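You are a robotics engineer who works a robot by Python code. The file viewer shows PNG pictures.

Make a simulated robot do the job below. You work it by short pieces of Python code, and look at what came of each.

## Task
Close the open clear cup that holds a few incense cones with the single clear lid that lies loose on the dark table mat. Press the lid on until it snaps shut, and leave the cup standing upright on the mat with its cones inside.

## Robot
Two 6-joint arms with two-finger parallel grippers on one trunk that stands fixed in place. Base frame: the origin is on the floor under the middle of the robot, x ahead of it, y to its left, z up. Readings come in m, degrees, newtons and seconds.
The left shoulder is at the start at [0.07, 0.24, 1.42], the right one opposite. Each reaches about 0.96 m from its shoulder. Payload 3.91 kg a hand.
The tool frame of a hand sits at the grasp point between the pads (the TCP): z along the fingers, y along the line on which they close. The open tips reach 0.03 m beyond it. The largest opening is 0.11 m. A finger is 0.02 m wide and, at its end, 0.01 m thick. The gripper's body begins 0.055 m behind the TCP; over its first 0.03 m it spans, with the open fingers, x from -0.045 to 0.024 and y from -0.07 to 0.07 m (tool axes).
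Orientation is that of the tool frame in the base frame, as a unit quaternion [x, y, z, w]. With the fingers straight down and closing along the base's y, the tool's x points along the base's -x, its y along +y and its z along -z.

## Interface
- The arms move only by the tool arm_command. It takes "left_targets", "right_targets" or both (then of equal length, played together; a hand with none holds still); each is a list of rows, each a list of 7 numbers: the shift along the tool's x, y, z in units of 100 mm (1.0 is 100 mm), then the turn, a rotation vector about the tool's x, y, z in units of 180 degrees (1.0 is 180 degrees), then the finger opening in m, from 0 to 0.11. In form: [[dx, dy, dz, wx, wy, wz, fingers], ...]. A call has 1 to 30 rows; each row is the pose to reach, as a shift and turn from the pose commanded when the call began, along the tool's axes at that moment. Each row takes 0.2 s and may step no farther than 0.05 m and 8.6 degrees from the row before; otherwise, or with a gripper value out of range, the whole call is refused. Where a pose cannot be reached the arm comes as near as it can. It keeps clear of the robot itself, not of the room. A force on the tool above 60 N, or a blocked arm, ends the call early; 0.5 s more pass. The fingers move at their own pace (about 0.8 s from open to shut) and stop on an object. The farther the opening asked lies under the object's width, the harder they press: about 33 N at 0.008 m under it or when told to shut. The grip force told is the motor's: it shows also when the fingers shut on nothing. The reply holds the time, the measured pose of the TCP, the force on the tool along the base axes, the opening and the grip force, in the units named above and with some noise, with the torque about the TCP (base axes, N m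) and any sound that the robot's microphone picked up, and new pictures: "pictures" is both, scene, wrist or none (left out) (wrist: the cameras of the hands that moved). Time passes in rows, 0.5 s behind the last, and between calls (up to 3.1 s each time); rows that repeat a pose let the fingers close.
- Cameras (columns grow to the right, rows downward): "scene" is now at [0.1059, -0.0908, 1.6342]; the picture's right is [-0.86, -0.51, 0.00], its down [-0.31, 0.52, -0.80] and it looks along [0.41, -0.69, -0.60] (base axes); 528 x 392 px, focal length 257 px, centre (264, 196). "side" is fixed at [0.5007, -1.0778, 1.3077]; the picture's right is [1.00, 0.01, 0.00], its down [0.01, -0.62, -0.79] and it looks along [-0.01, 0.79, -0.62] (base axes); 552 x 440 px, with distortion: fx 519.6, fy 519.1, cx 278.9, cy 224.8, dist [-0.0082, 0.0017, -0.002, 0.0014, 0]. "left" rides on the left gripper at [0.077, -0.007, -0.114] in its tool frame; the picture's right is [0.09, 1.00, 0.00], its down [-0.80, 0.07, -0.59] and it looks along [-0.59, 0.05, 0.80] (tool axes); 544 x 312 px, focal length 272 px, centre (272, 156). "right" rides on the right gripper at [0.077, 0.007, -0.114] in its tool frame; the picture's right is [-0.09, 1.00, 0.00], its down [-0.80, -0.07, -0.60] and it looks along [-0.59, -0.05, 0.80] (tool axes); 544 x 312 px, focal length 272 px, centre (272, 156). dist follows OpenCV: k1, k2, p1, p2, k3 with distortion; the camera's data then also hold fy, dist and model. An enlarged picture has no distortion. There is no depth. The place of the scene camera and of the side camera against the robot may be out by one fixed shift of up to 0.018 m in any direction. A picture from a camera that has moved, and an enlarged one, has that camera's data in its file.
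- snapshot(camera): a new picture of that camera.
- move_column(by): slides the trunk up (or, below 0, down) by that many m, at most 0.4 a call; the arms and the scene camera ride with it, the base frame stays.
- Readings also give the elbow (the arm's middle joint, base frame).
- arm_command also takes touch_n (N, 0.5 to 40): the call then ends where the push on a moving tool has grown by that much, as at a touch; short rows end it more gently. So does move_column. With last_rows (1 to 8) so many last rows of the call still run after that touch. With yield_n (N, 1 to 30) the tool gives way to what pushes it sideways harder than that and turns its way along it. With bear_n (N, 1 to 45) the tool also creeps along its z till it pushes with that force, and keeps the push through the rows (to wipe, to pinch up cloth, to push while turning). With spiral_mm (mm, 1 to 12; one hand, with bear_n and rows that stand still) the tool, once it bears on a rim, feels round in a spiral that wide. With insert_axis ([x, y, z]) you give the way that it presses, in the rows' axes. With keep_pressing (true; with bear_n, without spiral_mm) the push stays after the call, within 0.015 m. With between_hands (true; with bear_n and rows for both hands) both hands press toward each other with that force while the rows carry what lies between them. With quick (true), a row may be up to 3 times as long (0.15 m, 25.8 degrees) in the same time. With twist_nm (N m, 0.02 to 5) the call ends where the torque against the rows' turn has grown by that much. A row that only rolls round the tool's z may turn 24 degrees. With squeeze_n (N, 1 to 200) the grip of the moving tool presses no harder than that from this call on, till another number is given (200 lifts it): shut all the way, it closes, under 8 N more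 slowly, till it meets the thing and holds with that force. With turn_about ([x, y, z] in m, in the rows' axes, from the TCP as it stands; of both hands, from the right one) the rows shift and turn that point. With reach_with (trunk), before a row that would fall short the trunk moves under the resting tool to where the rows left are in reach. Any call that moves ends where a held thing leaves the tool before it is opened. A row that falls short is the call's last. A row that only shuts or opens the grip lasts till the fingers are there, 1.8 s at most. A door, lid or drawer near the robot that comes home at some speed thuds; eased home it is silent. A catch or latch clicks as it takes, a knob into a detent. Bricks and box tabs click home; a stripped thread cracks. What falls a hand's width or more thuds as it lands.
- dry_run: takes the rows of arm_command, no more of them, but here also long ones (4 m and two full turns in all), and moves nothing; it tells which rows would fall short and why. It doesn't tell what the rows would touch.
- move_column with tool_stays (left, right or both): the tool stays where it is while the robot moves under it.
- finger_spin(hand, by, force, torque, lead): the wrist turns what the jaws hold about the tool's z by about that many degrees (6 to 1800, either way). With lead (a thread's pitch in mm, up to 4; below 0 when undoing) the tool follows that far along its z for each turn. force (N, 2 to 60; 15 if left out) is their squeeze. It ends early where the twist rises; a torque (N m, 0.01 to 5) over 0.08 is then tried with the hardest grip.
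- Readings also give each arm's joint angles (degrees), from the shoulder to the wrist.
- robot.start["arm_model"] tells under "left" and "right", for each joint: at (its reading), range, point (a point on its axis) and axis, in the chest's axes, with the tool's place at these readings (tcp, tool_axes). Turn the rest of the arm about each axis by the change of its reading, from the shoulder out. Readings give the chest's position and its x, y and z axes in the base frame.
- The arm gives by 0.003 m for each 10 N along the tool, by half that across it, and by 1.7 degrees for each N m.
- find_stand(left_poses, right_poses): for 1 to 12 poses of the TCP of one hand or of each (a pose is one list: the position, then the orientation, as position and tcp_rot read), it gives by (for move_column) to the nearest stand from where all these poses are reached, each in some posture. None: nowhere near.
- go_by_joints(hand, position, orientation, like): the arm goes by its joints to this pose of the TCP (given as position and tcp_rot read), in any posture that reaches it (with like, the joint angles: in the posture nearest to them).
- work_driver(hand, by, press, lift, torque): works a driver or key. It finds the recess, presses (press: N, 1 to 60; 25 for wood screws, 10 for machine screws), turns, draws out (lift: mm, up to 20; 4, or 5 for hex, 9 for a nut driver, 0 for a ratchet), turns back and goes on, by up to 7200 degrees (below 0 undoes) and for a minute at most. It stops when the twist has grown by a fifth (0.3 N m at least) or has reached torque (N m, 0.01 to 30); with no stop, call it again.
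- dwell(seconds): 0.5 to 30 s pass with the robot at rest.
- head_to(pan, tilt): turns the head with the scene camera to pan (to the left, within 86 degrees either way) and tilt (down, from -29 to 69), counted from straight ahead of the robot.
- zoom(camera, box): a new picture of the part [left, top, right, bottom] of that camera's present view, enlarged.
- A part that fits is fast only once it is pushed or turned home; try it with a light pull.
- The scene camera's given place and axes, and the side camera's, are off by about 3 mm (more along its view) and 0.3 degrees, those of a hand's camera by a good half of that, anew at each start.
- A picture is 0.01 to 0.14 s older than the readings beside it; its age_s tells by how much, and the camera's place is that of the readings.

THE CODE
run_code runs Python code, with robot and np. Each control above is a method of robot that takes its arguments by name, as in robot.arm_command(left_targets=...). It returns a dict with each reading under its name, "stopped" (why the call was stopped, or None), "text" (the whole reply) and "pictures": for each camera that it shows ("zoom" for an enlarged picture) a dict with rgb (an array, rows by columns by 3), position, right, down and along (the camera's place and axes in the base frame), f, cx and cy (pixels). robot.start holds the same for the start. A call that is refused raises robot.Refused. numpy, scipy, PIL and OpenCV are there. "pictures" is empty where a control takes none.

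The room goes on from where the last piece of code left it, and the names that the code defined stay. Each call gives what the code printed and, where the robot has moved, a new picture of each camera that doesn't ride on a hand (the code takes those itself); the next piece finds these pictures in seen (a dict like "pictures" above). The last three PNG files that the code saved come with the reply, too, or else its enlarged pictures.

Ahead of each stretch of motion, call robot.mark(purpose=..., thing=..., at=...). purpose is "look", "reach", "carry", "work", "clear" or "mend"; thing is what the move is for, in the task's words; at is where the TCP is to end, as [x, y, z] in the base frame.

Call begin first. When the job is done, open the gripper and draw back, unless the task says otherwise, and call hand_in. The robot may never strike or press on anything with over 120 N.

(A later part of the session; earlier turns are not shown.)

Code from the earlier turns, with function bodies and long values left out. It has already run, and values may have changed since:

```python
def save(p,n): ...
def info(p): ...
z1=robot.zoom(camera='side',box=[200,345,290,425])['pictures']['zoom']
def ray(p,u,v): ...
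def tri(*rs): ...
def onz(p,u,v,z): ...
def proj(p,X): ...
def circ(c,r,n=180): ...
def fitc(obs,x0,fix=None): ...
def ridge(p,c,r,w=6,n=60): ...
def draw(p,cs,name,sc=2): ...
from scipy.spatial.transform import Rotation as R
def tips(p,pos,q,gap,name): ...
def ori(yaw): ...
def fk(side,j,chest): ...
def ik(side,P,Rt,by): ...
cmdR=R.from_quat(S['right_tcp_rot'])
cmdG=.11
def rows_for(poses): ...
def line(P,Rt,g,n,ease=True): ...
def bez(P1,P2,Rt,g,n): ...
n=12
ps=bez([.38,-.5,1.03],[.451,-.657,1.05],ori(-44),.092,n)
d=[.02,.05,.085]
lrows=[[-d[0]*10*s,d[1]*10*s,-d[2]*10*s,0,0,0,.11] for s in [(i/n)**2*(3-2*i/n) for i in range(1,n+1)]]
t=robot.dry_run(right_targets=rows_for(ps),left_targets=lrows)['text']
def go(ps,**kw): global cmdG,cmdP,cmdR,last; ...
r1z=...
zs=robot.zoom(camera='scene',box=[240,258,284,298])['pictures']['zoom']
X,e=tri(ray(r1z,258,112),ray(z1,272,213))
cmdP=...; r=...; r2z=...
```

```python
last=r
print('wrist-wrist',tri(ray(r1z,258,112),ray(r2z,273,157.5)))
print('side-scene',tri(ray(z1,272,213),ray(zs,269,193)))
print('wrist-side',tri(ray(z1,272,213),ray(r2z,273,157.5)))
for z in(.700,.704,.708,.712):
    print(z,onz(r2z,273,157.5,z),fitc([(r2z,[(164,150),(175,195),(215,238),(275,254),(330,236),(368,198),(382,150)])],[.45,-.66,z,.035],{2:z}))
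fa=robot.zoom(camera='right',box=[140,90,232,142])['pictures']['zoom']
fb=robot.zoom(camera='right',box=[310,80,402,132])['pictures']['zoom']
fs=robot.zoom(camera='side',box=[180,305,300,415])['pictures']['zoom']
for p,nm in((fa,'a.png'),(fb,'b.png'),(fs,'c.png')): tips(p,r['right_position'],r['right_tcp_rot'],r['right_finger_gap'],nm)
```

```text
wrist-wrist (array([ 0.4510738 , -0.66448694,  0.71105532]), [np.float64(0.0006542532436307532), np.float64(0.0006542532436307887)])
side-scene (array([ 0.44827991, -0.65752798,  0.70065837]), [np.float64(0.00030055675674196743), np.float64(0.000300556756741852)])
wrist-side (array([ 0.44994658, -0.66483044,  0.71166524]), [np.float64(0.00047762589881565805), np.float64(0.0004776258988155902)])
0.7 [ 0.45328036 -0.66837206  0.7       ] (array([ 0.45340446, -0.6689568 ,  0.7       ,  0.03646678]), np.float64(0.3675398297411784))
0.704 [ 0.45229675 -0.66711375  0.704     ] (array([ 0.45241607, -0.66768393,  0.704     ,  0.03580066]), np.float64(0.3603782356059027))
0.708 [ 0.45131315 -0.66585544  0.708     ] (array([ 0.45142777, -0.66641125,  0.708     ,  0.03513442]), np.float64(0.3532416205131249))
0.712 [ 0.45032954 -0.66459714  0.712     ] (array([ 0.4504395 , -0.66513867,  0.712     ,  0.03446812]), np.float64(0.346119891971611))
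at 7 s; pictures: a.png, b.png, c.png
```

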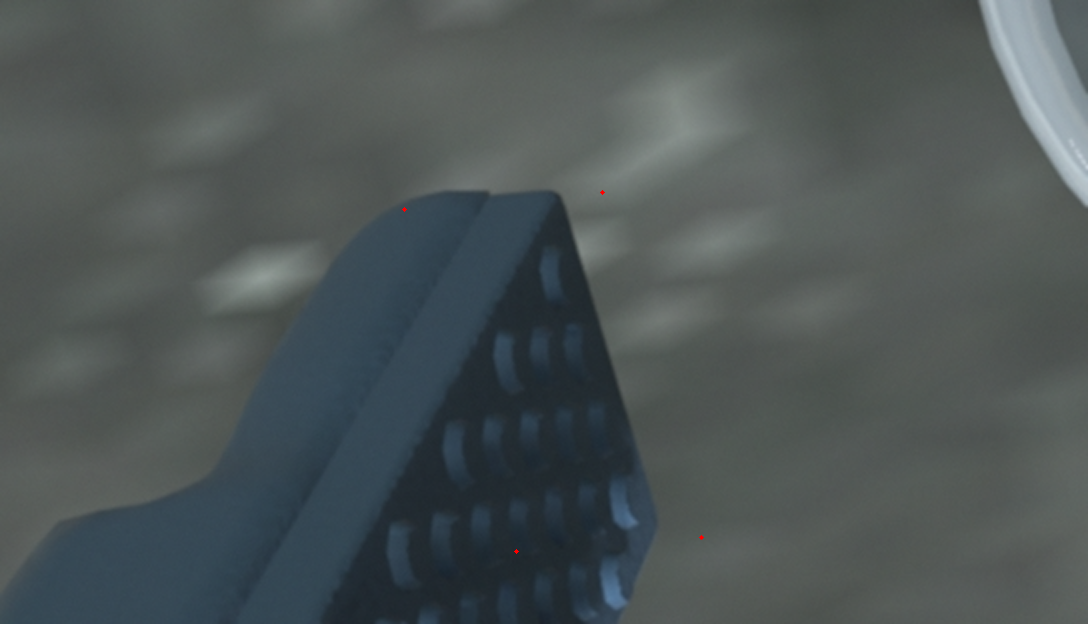

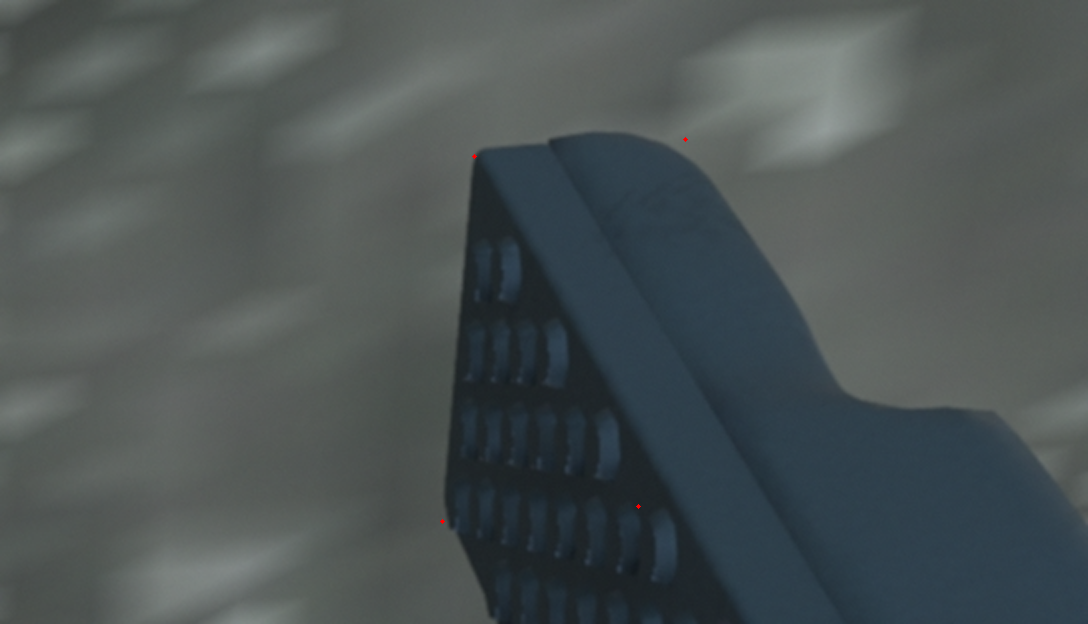

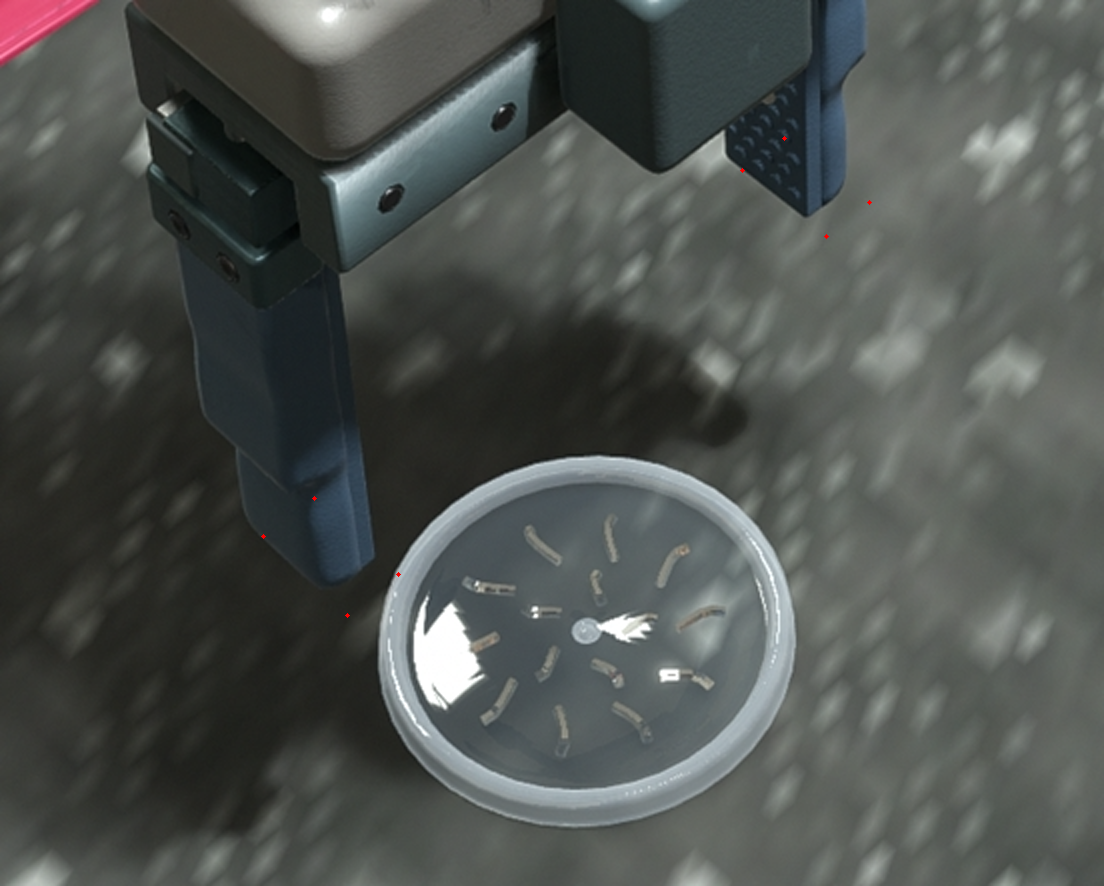

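```python
def wc(p,rr=None):
    rr=rr or last
    q=dict(p);q['position']=np.array(p['position'])+R.from_quat(rr['right_tcp_rot']).apply([-.0003,.0011,0]);return q
X,e=tri(ray(wc(r2z),273,157.5),ray(fs,293.5+10,315+8));print(X,e)
lidX=X.copy()
robot.mark(purpose='reach',thing='clear lid',at=[X[0],X[1],X[2]+.028])
cmdP=np.array(last['right_position']);cmdR=R.from_quat(last['right_tcp_rot'])
r=go(line([X[0],X[1],X[2]+.03+.008],ori(-44),.088,5))
r3=robot.snapshot(camera='right')['pictures']['right'];u=proj(r3,X)
r3z=robot.zoom(camera='right',box=[int(u[0])-110,int(u[1])-68,int(u[0])+110,int(u[1])+58])['pictures']['zoom'];save(r3z,'r3z.png')
fs2=robot.zoom(camera='side',box=[190,325,300,415])['pictures']['zoom']
tips(fs2,r['right_position'],r['right_tcp_rot'],r['right_finger_gap'],'c.png')
```

```text
[ 0.45258447 -0.66529798  0.70773335] [np.float64(0.00022992900458995922), np.float64(0.00022992900458997193)]
time: 8.7
left_position: [0.7258, 0.0123, 0.7702]
left_tcp_rot: [-0.001, 1.0, 0.001, 0.0]
left_contact_force: [-0.2, 0.0, -0.4]
left_ft_torque: [0.01, 0.0, 0.01]
left_finger_gap: 0.1099
left_gripper_force: 0.0
left_joint angles: [49.4, -19.7, 0.0, 46.9, -12.8, -97.7, 13.5]
left_elbow: [0.3768, 0.1041, 0.9326]
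right_position: [0.4523, -0.6637, 0.7448]
right_tcp_rot: [0.373, 0.928, -0.001, -0.003]
right_contact_force: [0.7, 0.3, 0.6]
right_ft_torque: [-0.01, -0.03, 0.07]
right_finger_gap: 0.0879
right_gripper_force: 0.0
right_joint angles: [2.1, 59.9, 0.0, 80.8, 59.7, -87.6, 36.0]
right_elbow: [0.0972, -0.5957, 0.9673]
right joints allow a turn about the tool's z of: [130.0, -200.0]
trunk travel left (down, up): [-0.665, 0.275]
chest position: [0.0025, -0.0044, 1.169]
chest axes: [[1.0, 0.0, -0.003], [0.0, 1.0, 0.0023], [0.003, -0.0023, 1.0]]
head pan, tilt: [-59.4, 36.8]
at 9 s; pictures: scene, side, r3z.png, c.png
```

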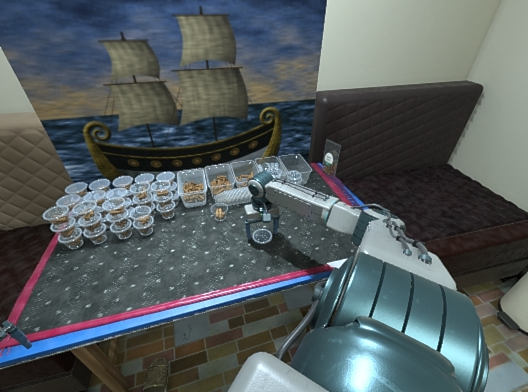

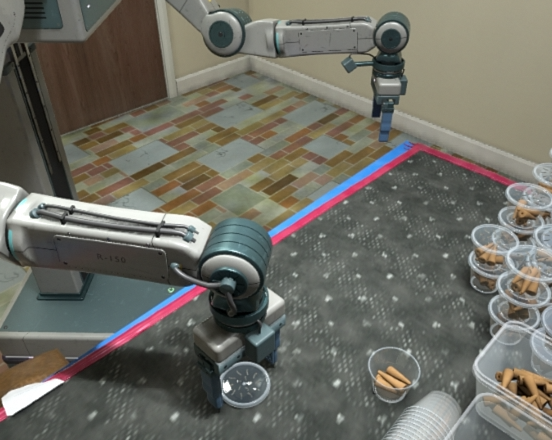

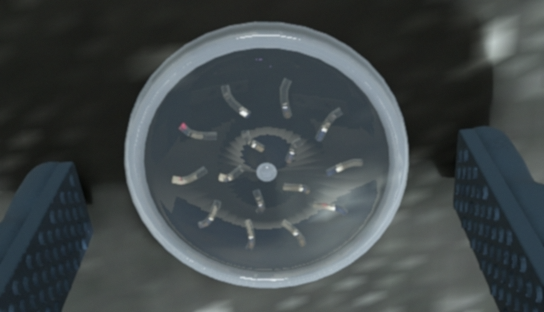

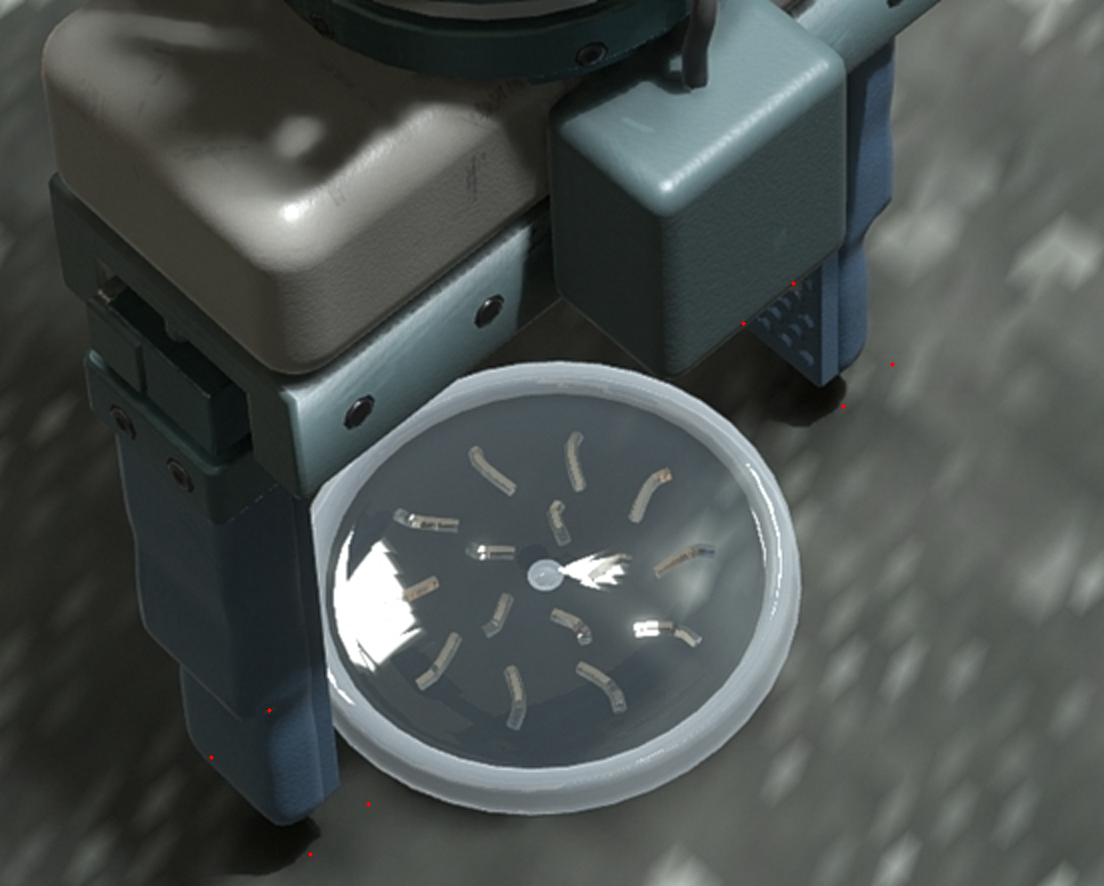

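```python
def tool(X,rr=None):
    rr=rr or last
    return R.from_quat(rr['right_tcp_rot']).inv().apply(np.array(X)-rr['right_position'])
X,e=tri(ray(wc(r3z),267,171.5),ray(fs2,272.5+12,287.5+9));print(X,e,tool(X))
tgt=np.array([X[0],X[1]-.0005,.730])
ps=line(tgt,ori(-44),.084,8,ease=False)
ps.append((tgt+[0,0,.002],ori(-44),.084))
r=go(ps,touch_n=3,last_rows=1)
r4z=robot.zoom(camera='right',box=[160,70,380,196])['pictures']['zoom'];save(r4z,'r4z.png')
fs3=robot.zoom(camera='side',box=[190,325,300,415])['pictures']['zoom']
tips(fs3,r['right_position'],r['right_tcp_rot'],r['right_finger_gap'],'c.png')
```

```text
[ 0.45249488 -0.66572624  0.70850395] [np.float64(0.0001842277864038375), np.float64(0.00018422778640386363)] [-0.00171793 -0.00117919  0.03629332]
time: 11.3
left_position: [0.7258, 0.0124, 0.7702]
left_tcp_rot: [-0.001, 1.0, 0.001, 0.0]
left_contact_force: [-0.5, 0.5, -1.0]
left_ft_torque: [0.03, 0.01, 0.0]
left_finger_gap: 0.1099
left_gripper_force: 0.0
left_joint angles: [49.4, -19.7, 0.0, 46.9, -12.8, -97.7, 13.5]
left_elbow: [0.3768, 0.1041, 0.9326]
right_position: [0.4517, -0.6641, 0.7382]
right_tcp_rot: [0.373, 0.928, -0.001, -0.004]
right_contact_force: [0.1, 0.4, -0.2]
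right_ft_torque: [0.02, -0.04, -0.02]
right_finger_gap: 0.0838
right_gripper_force: 0.1
right_joint angles: [2.2, 59.0, 0.0, 80.0, 58.9, -87.2, 35.4]
right_elbow: [0.0968, -0.5901, 0.9608]
right joints allow a turn about the tool's z of: [130.0, -200.0]
a touch in row 7; it went on from row 9
trunk travel left (down, up): [-0.665, 0.275]
chest position: [0.0024, -0.0044, 1.169]
chest axes: [[1.0, 0.0001, -0.0029], [0.0, 1.0, 0.0023], [0.0029, -0.0023, 1.0]]
head pan, tilt: [-59.4, 36.8]
at 11 s; pictures: scene, side, r4z.png, c.png
```

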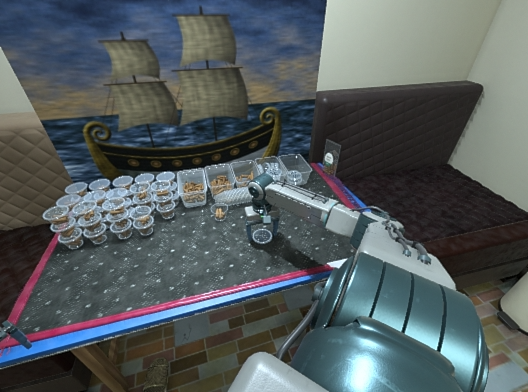

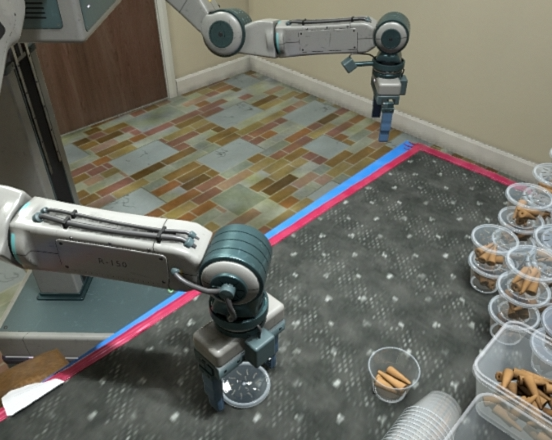

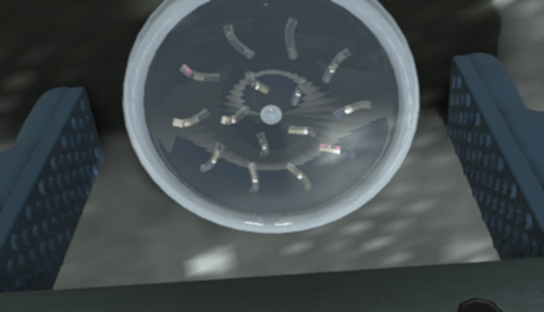

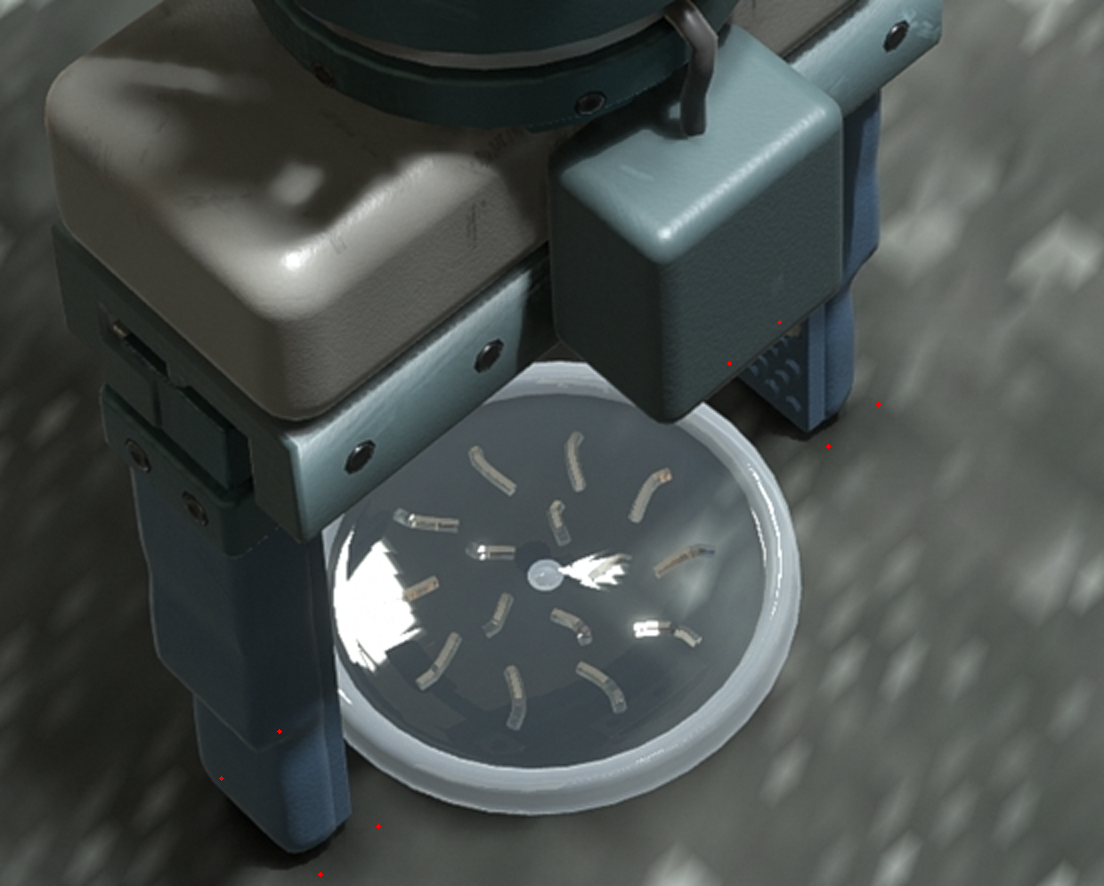

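```python
cmdP=np.array(last['right_position']);cmdR=ori(-44)
tgt=cmdP+cmdR.apply([-.0015,-.0005,.0011])
r=go([(tgt,cmdR,.078),(tgt,cmdR,0.0)],squeeze_n=8)
r5z=robot.zoom(camera='right',box=[150,45,390,183])['pictures']['zoom'];save(r5z,'r5z.png')
fs4=robot.zoom(camera='side',box=[190,325,300,415])['pictures']['zoom'];save(fs4,'fs4.png')
```

```text
time: 12.8
left_position: [0.7269, 0.012, 0.7711]
left_tcp_rot: [0.0, 1.0, 0.001, 0.0]
left_contact_force: [0.1, -0.1, -0.3]
left_ft_torque: [-0.01, -0.01, 0.0]
left_finger_gap: 0.1099
left_gripper_force: 0.0
left_joint angles: [49.4, -19.7, 0.0, 46.9, -12.8, -97.7, 13.5]
left_elbow: [0.3768, 0.1041, 0.9326]
right_position: [0.4529, -0.666, 0.7376]
right_tcp_rot: [0.375, 0.927, 0.0, -0.004]
right_contact_force: [-0.4, 0.2, 0.1]
right_ft_torque: [-0.02, 0.0, 0.01]
right_finger_gap: 0.0714
right_gripper_force: 6.1
right_joint angles: [2.7, 58.7, 0.0, 79.3, 58.7, -87.5, 34.8]
right_elbow: [0.1, -0.5922, 0.9579]
right joints allow a turn about the tool's z of: [130.0, -200.0]
trunk travel left (down, up): [-0.665, 0.275]
chest position: [0.0025, -0.0044, 1.169]
chest axes: [[1.0, 0.0, -0.003], [0.0, 1.0, 0.0023], [0.003, -0.0023, 1.0]]
head pan, tilt: [-59.4, 36.8]
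at 13 s; pictures: scene, side, r5z.png, fs4.png
```

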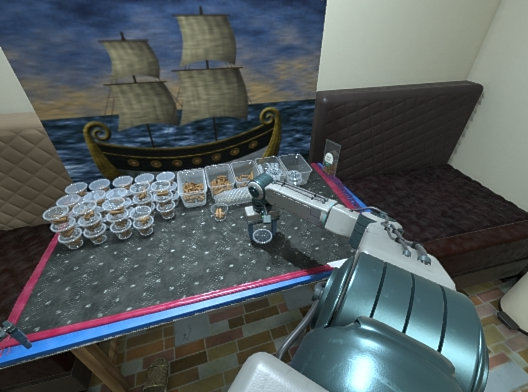

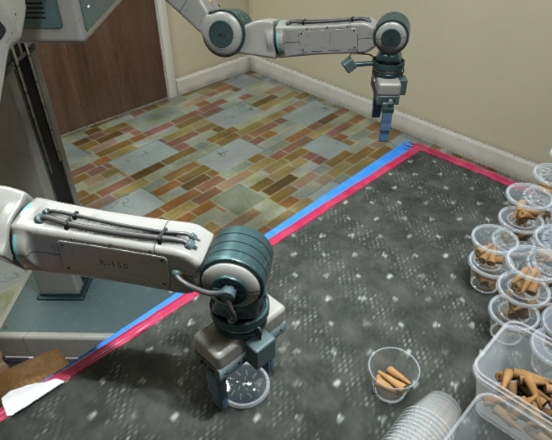

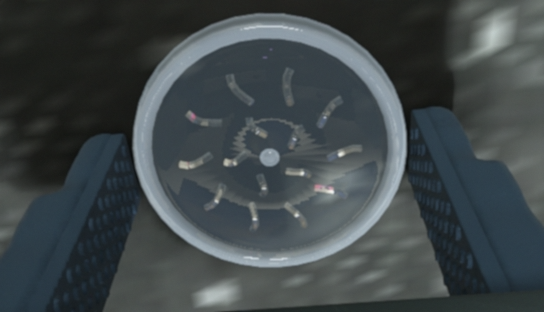

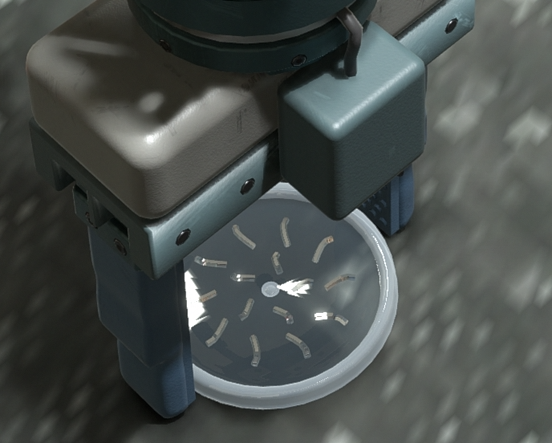

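```python
grip=last
def cub(P1,P2,P3,Rt,g,n):
    out=[];rv=(cmdR.inv()*Rt).as_rotvec()
    for i in range(1,n+1):
        t=i/n;s=t*t*(3-2*t)
        out.append(((1-s)**3*cmdP+3*s*(1-s)**2*np.array(P1)+3*s*s*(1-s)*np.array(P2)+s**3*np.array(P3),cmdR*R.from_rotvec(rv*s),g))
    return out
ps=cub([.453,-.666,.84],[.59,-.669,.85],[.649,-.670,.808],ori(-44),0.0,14)
t=robot.dry_run(right_targets=rows_for(ps))['text'];print(t)
if t.startswith('every'):
    robot.mark(purpose='carry',thing='clear lid',at=[.649,-.670,.782])
    r=go(ps)
    r6=robot.snapshot(camera='right')['pictures']['right']
    r6z=robot.zoom(camera='right',box=[140,30,400,179])['pictures']['zoom'];draw(r6z,[],'r6z.png')
    fs5=robot.zoom(camera='side',box=[335,300,460,410])['pictures']['zoom'];tips(fs5,r['right_position'],r['right_tcp_rot'],r['right_finger_gap'],'fs5.png')
    sc5=robot.zoom(camera='scene',box=[190,185,250,230])['pictures']['zoom'];tips(sc5,r['right_position'],r['right_tcp_rot'],r['right_finger_gap'],'sc5.png')
```

```text
every row is in reach
time: 16.0
left_position: [0.727, 0.012, 0.771]
left_tcp_rot: [-0.001, 1.0, 0.001, 0.0]
left_contact_force: [0.5, -1.3, 0.2]
left_ft_torque: [0.01, 0.02, -0.02]
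left_finger_gap: 0.1099
left_gripper_force: 0.1
left_joint angles: [49.2, -19.8, 0.0, 47.2, -12.9, -97.9, 13.5]
left_elbow: [0.3751, 0.1024, 0.9356]
right_position: [0.6505, -0.6708, 0.8062]
right_tcp_rot: [0.374, 0.928, 0.0, -0.003]
right_contact_force: [-0.4, -0.5, 0.2]
right_ft_torque: [-0.01, 0.0, -0.01]
right_finger_gap: 0.0714
right_gripper_force: 6.8
right_joint angles: [51.3, 37.6, 0.0, 38.6, 22.5, -96.0, 15.3]
right_elbow: [0.3365, -0.4916, 0.9846]
right joints allow a turn about the tool's z of: [150.0, -180.0]
trunk travel left (down, up): [-0.665, 0.275]
chest position: [0.0043, -0.0018, 1.1691]
chest axes: [[1.0, 0.0, -0.0039], [0.0, 1.0, 0.002], [0.0039, -0.002, 1.0]]
head pan, tilt: [-59.4, 36.8]
at 16 s; pictures: scene, side, r6z.png, fs5.png, sc5.png
```

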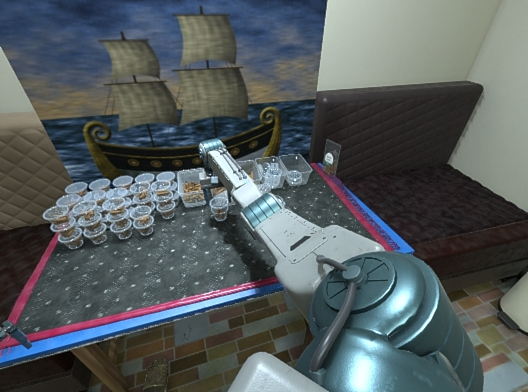

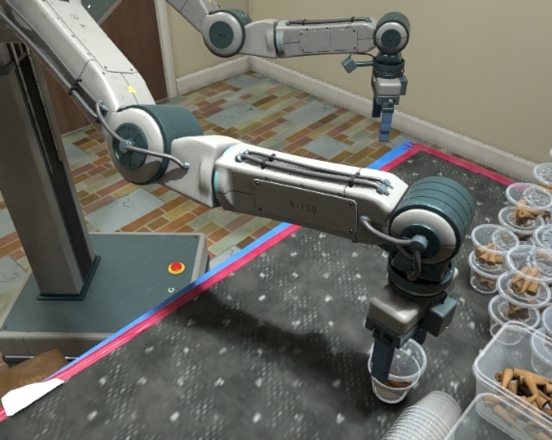

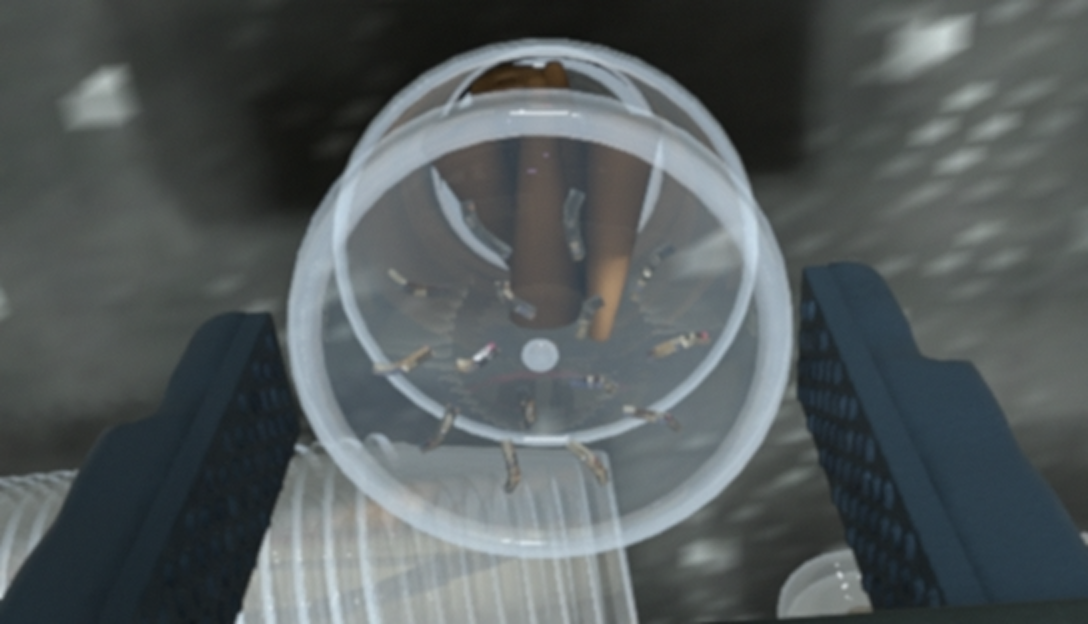

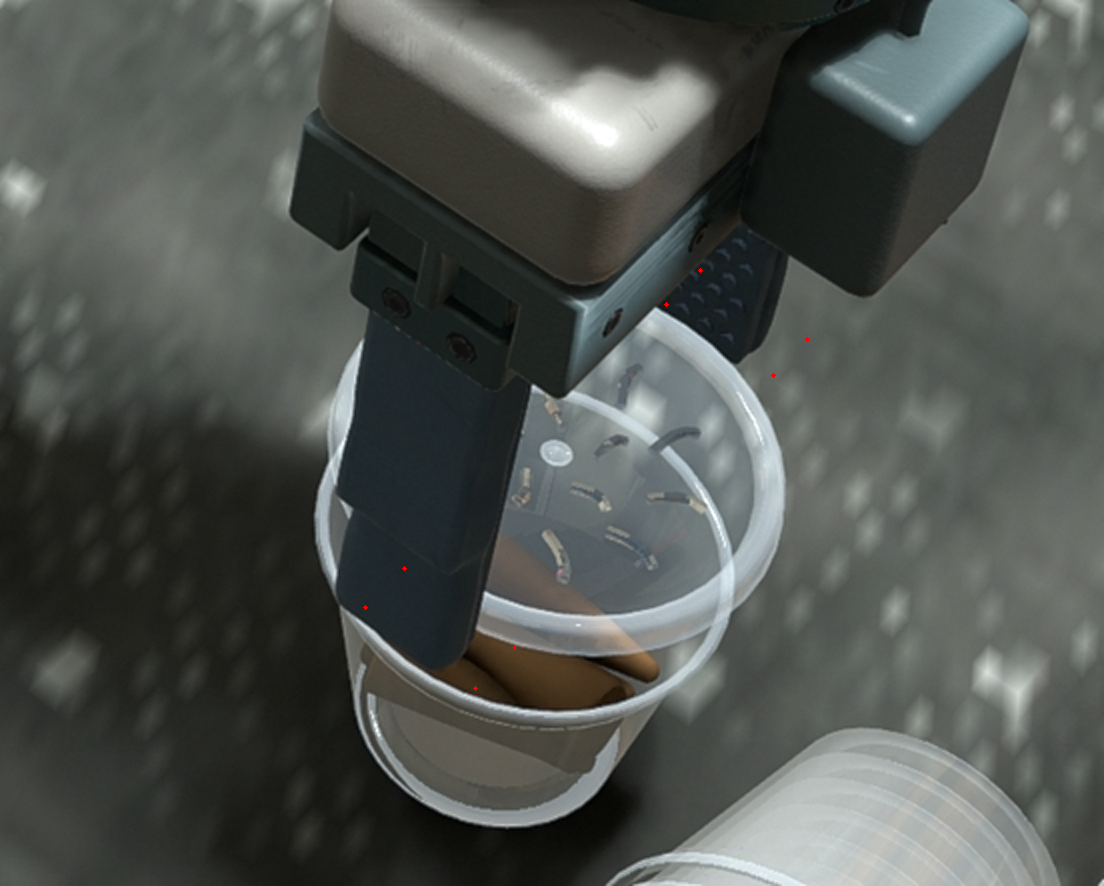

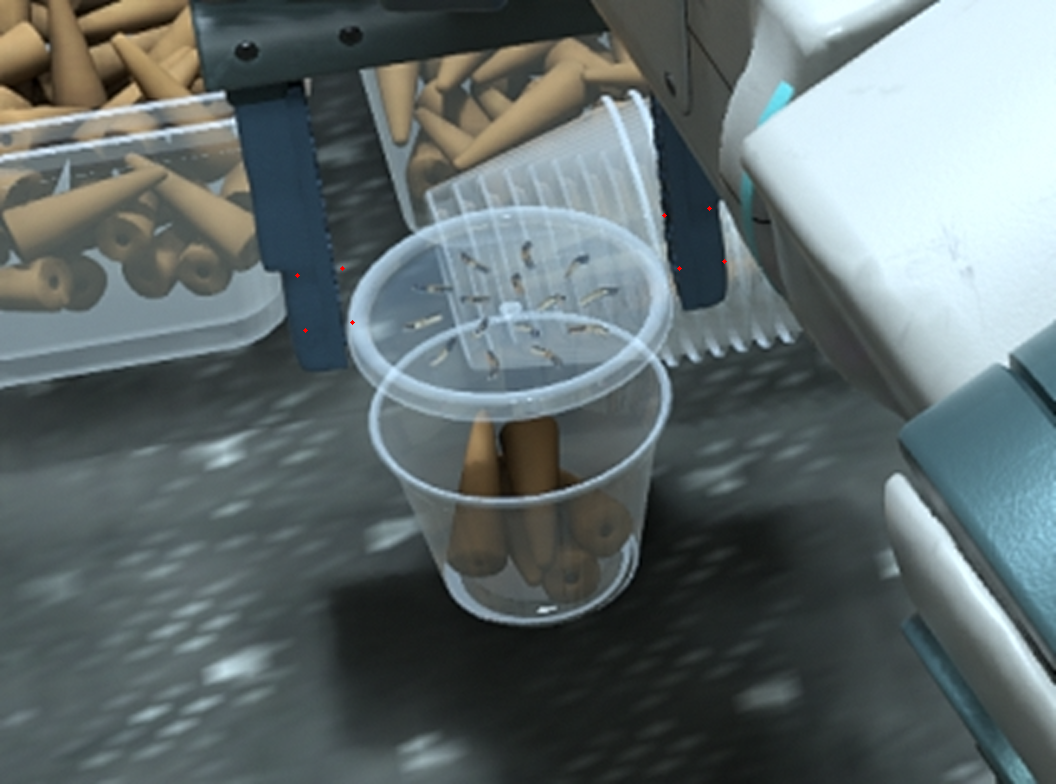

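```python
h=lambda L:[((u-.5)/2,(v-.5)/2) for u,v in L]
W=wc(r6z)
pw=h([(338,240),(350,310),(400,385),(470,430),(550,441),(630,421),(700,373),(742,300),(750,240),(720,150),(660,83),(550,46),(440,72),(380,128)])
psd=h([(323,520),(335,580),(420,676),(500,711),(570,717),(640,703),(700,658),(727,590),(712,520),(660,450),(600,411),(550,391)])
psc=h([(375,420),(395,464),(450,495),(510,501),(580,489),(640,452),(666,395),(650,355),(600,326),(540,316),(470,322),(410,355)])
for z in(.751,.753,.755,.757): print(z,fitc([(W,pw)],[.65,-.67,z,.032],{2:z}),fitc([(fs5,psd)],[.65,-.67,z,.032],{2:z})[0],fitc([(sc5,psc)],[.65,-.67,z,.032],{2:z})[0])
cw,_=fitc([(W,pw)],[.65,-.67,.754,.0324],{3:.0324});print('cup wrist',cw)
def align(p,pts,C):
    c,_=fitc([(p,pts)],[.65,-.67,.7456,.032],{2:.7456});q=dict(p);q['position']=np.array(p['position'])+C[:3]-c[:3];print('shift',C[:3]-c[:3],c[3]);return q
A=align(fs5,psd,cw);B=align(sc5,psc,cw)
rs=[ray(W,*h([(540,355)])[0]),ray(A,*h([(556,453)])[0]),ray(B,*h([(511,309)])[0])]
for idx in((0,1,2),(0,1),(1,2),(0,2)):
    X,e=tri(*[rs[i] for i in idx]);print(idx,np.round((X-cw[:3])*1000,2),np.round(np.array(e)*1000,2),np.round(tool(X)*1000,2))
X,e=tri(*rs)
draw(W,[(cw[:3],cw[3]),(X+[0,0,-.0025],.0355),(X+[0,0,.003],.0335)],'a.png')
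draw(A,[(cw[:3],cw[3]),(X+[0,0,-.0025],.0355),(X+[0,0,.003],.0335)],'b.png')
draw(B,[(cw[:3],cw[3]),(X+[0,0,-.0025],.0355),(X+[0,0,.003],.0335)],'c.png')
```

```text
0.751 (array([ 0.64837353, -0.67061905,  0.751     ,  0.03262273]), np.float64(0.2713402089632249)) [ 0.64357283 -0.66641855  0.751       0.03183791] [ 0.639936   -0.65710377  0.751       0.03194571]
0.753 (array([ 0.64783165, -0.66995581,  0.753     ,  0.03224089]), np.float64(0.2681399408095862)) [ 0.64305952 -0.66789636  0.753       0.0317236 ] [ 0.63825279 -0.65531235  0.753       0.03184499]
0.755 (array([ 0.64728977, -0.66929256,  0.755     ,  0.03185904]), np.float64(0.26494002081145623)) [ 0.64254621 -0.66937416  0.755       0.03160928] [ 0.63656966 -0.65352093  0.755       0.0317443 ]
0.757 (array([ 0.6467479, -0.6686293,  0.757    ,  0.0314772]), np.float64(0.261740737581975)) [ 0.6420329  -0.67085197  0.757       0.03149497] [ 0.63488649 -0.65172951  0.757       0.03164361]
cup wrist [ 0.64805334 -0.67022795  0.75217897  0.0324    ]
shift [ 0.00309458 -0.00779946  0.00657897] 0.032146565793655
shift [ 0.00357286 -0.00828736  0.00657897] 0.0322175639481956
(0, 1, 2) [ 1.17 -1.82 26.02] [0.15 0.14 0.28] [-0.1  -1.72 28.  ]
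(0, 1) [ 1.28 -1.76 26.1 ] [0.01 0.01] [-0.13 -1.6  27.92]
(1, 2) [ 1.09 -1.84 26.04] [0.2 0.2] [-0.06 -1.8  27.99]
(0, 2) [ 1.34 -2.09 25.59] [0.18 0.18] [-0.42 -1.8  28.43]
at 16 s; pictures: a.png, b.png, c.png
```

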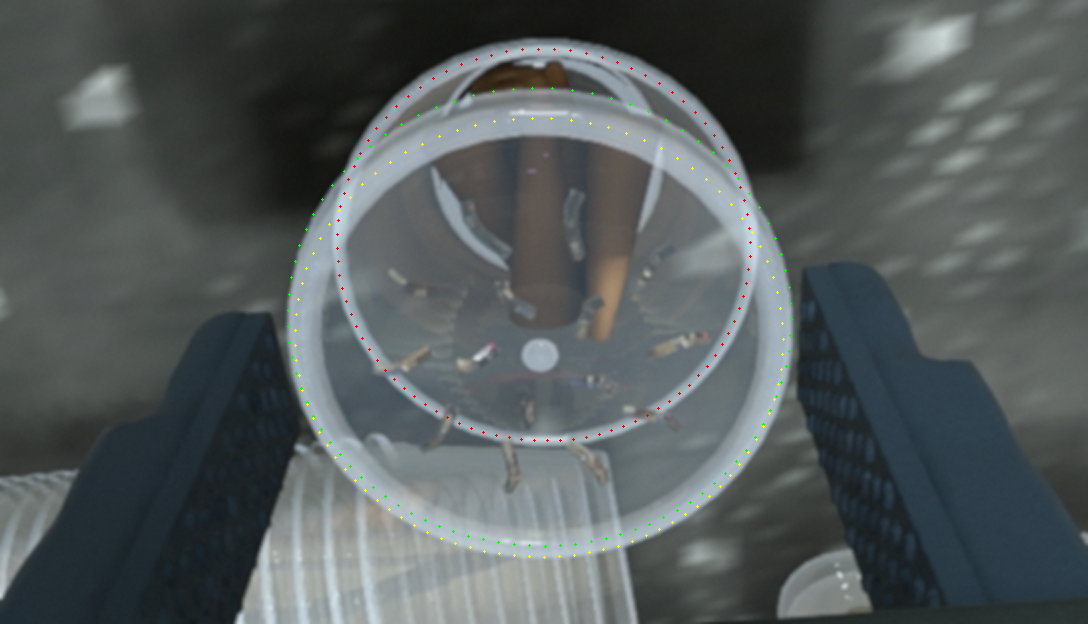

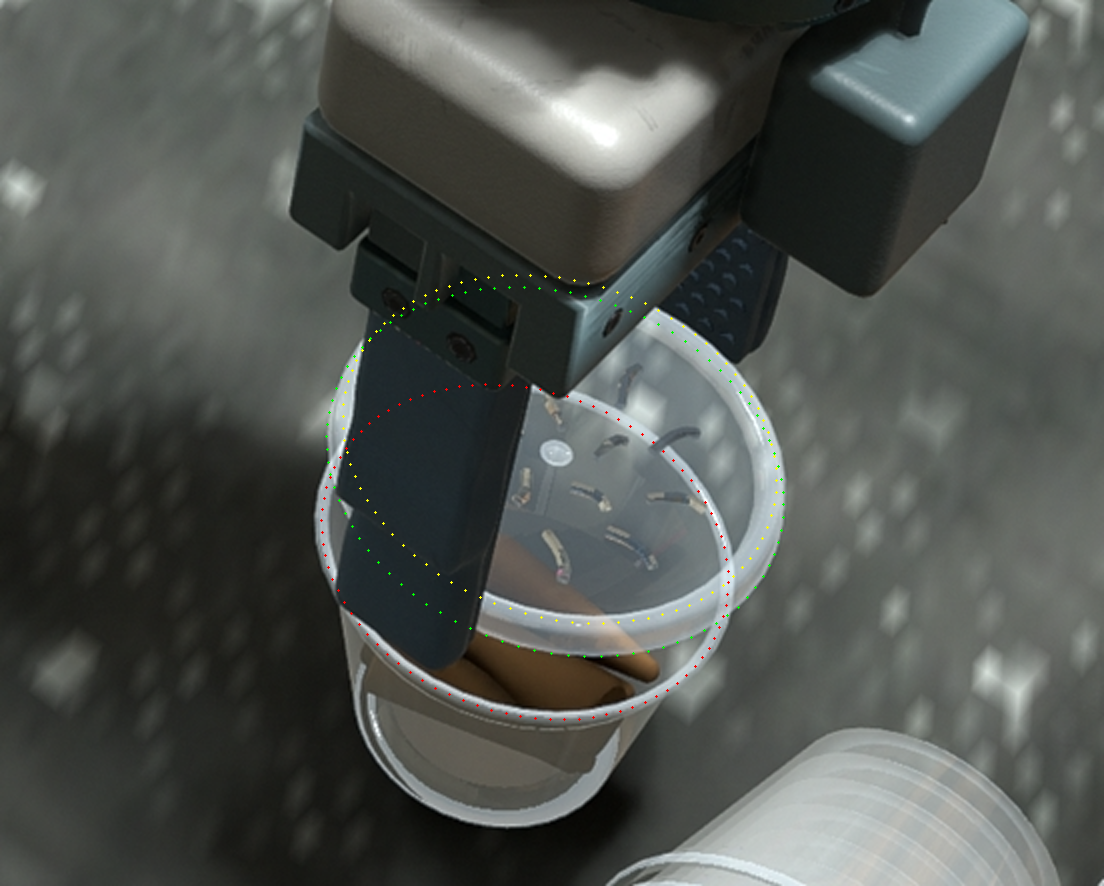

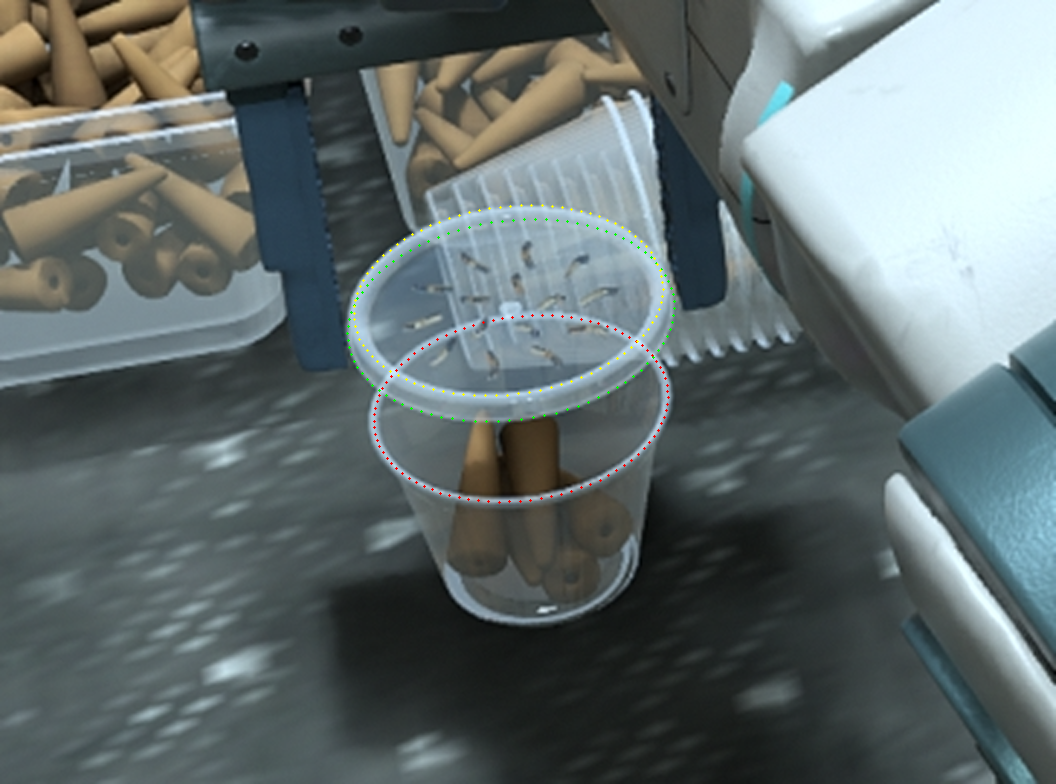

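```python
hover=last
r=go(line(cmdP+[-.0012,.0018,-.019],ori(-44),0.0,4))
def look():
    global wz,sz,cz
    wz=wc(robot.zoom(camera='right',box=[140,30,400,179])['pictures']['zoom'])
    sz=robot.zoom(camera='side',box=[335,300,460,410])['pictures']['zoom'];sz['position']=A['position']
    cz=robot.zoom(camera='scene',box=[190,185,250,230])['pictures']['zoom'];cz['position']=np.array(cz['position'])+B['position']-sc5['position']
    draw(wz,[],'a.png');draw(sz,[(cw[:3],cw[3])],'b.png');draw(cz,[(cw[:3],cw[3])],'c.png')
look()
```

```text
time: 17.1
left_position: [0.7271, 0.0119, 0.7711]
left_tcp_rot: [0.0, 1.0, 0.001, 0.0]
left_contact_force: [-0.2, 0.2, 0.7]
left_ft_torque: [0.03, -0.05, 0.02]
left_finger_gap: 0.1099
left_gripper_force: 0.0
left_joint angles: [49.3, -19.8, 0.0, 47.2, -12.9, -97.9, 13.5]
left_elbow: [0.3751, 0.1024, 0.9356]
right_position: [0.6487, -0.6685, 0.7883]
right_tcp_rot: [0.374, 0.927, -0.001, -0.003]
right_contact_force: [0.0, 0.3, -0.1]
right_ft_torque: [-0.01, 0.0, -0.01]
right_finger_gap: 0.0714
right_gripper_force: 6.2
right_joint angles: [50.2, 37.2, 0.0, 37.8, 22.7, -94.0, 15.3]
right_elbow: [0.3334, -0.4869, 0.9757]
right joints allow a turn about the tool's z of: [150.0, -180.0]
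trunk travel left (down, up): [-0.665, 0.275]
chest position: [0.0042, -0.0018, 1.1691]
chest axes: [[1.0, 0.0, -0.0039], [0.0, 1.0, 0.0021], [0.0039, -0.0021, 1.0]]
head pan, tilt: [-59.4, 36.8]
at 17 s; pictures: scene, side, a.png, b.png, c.png
```

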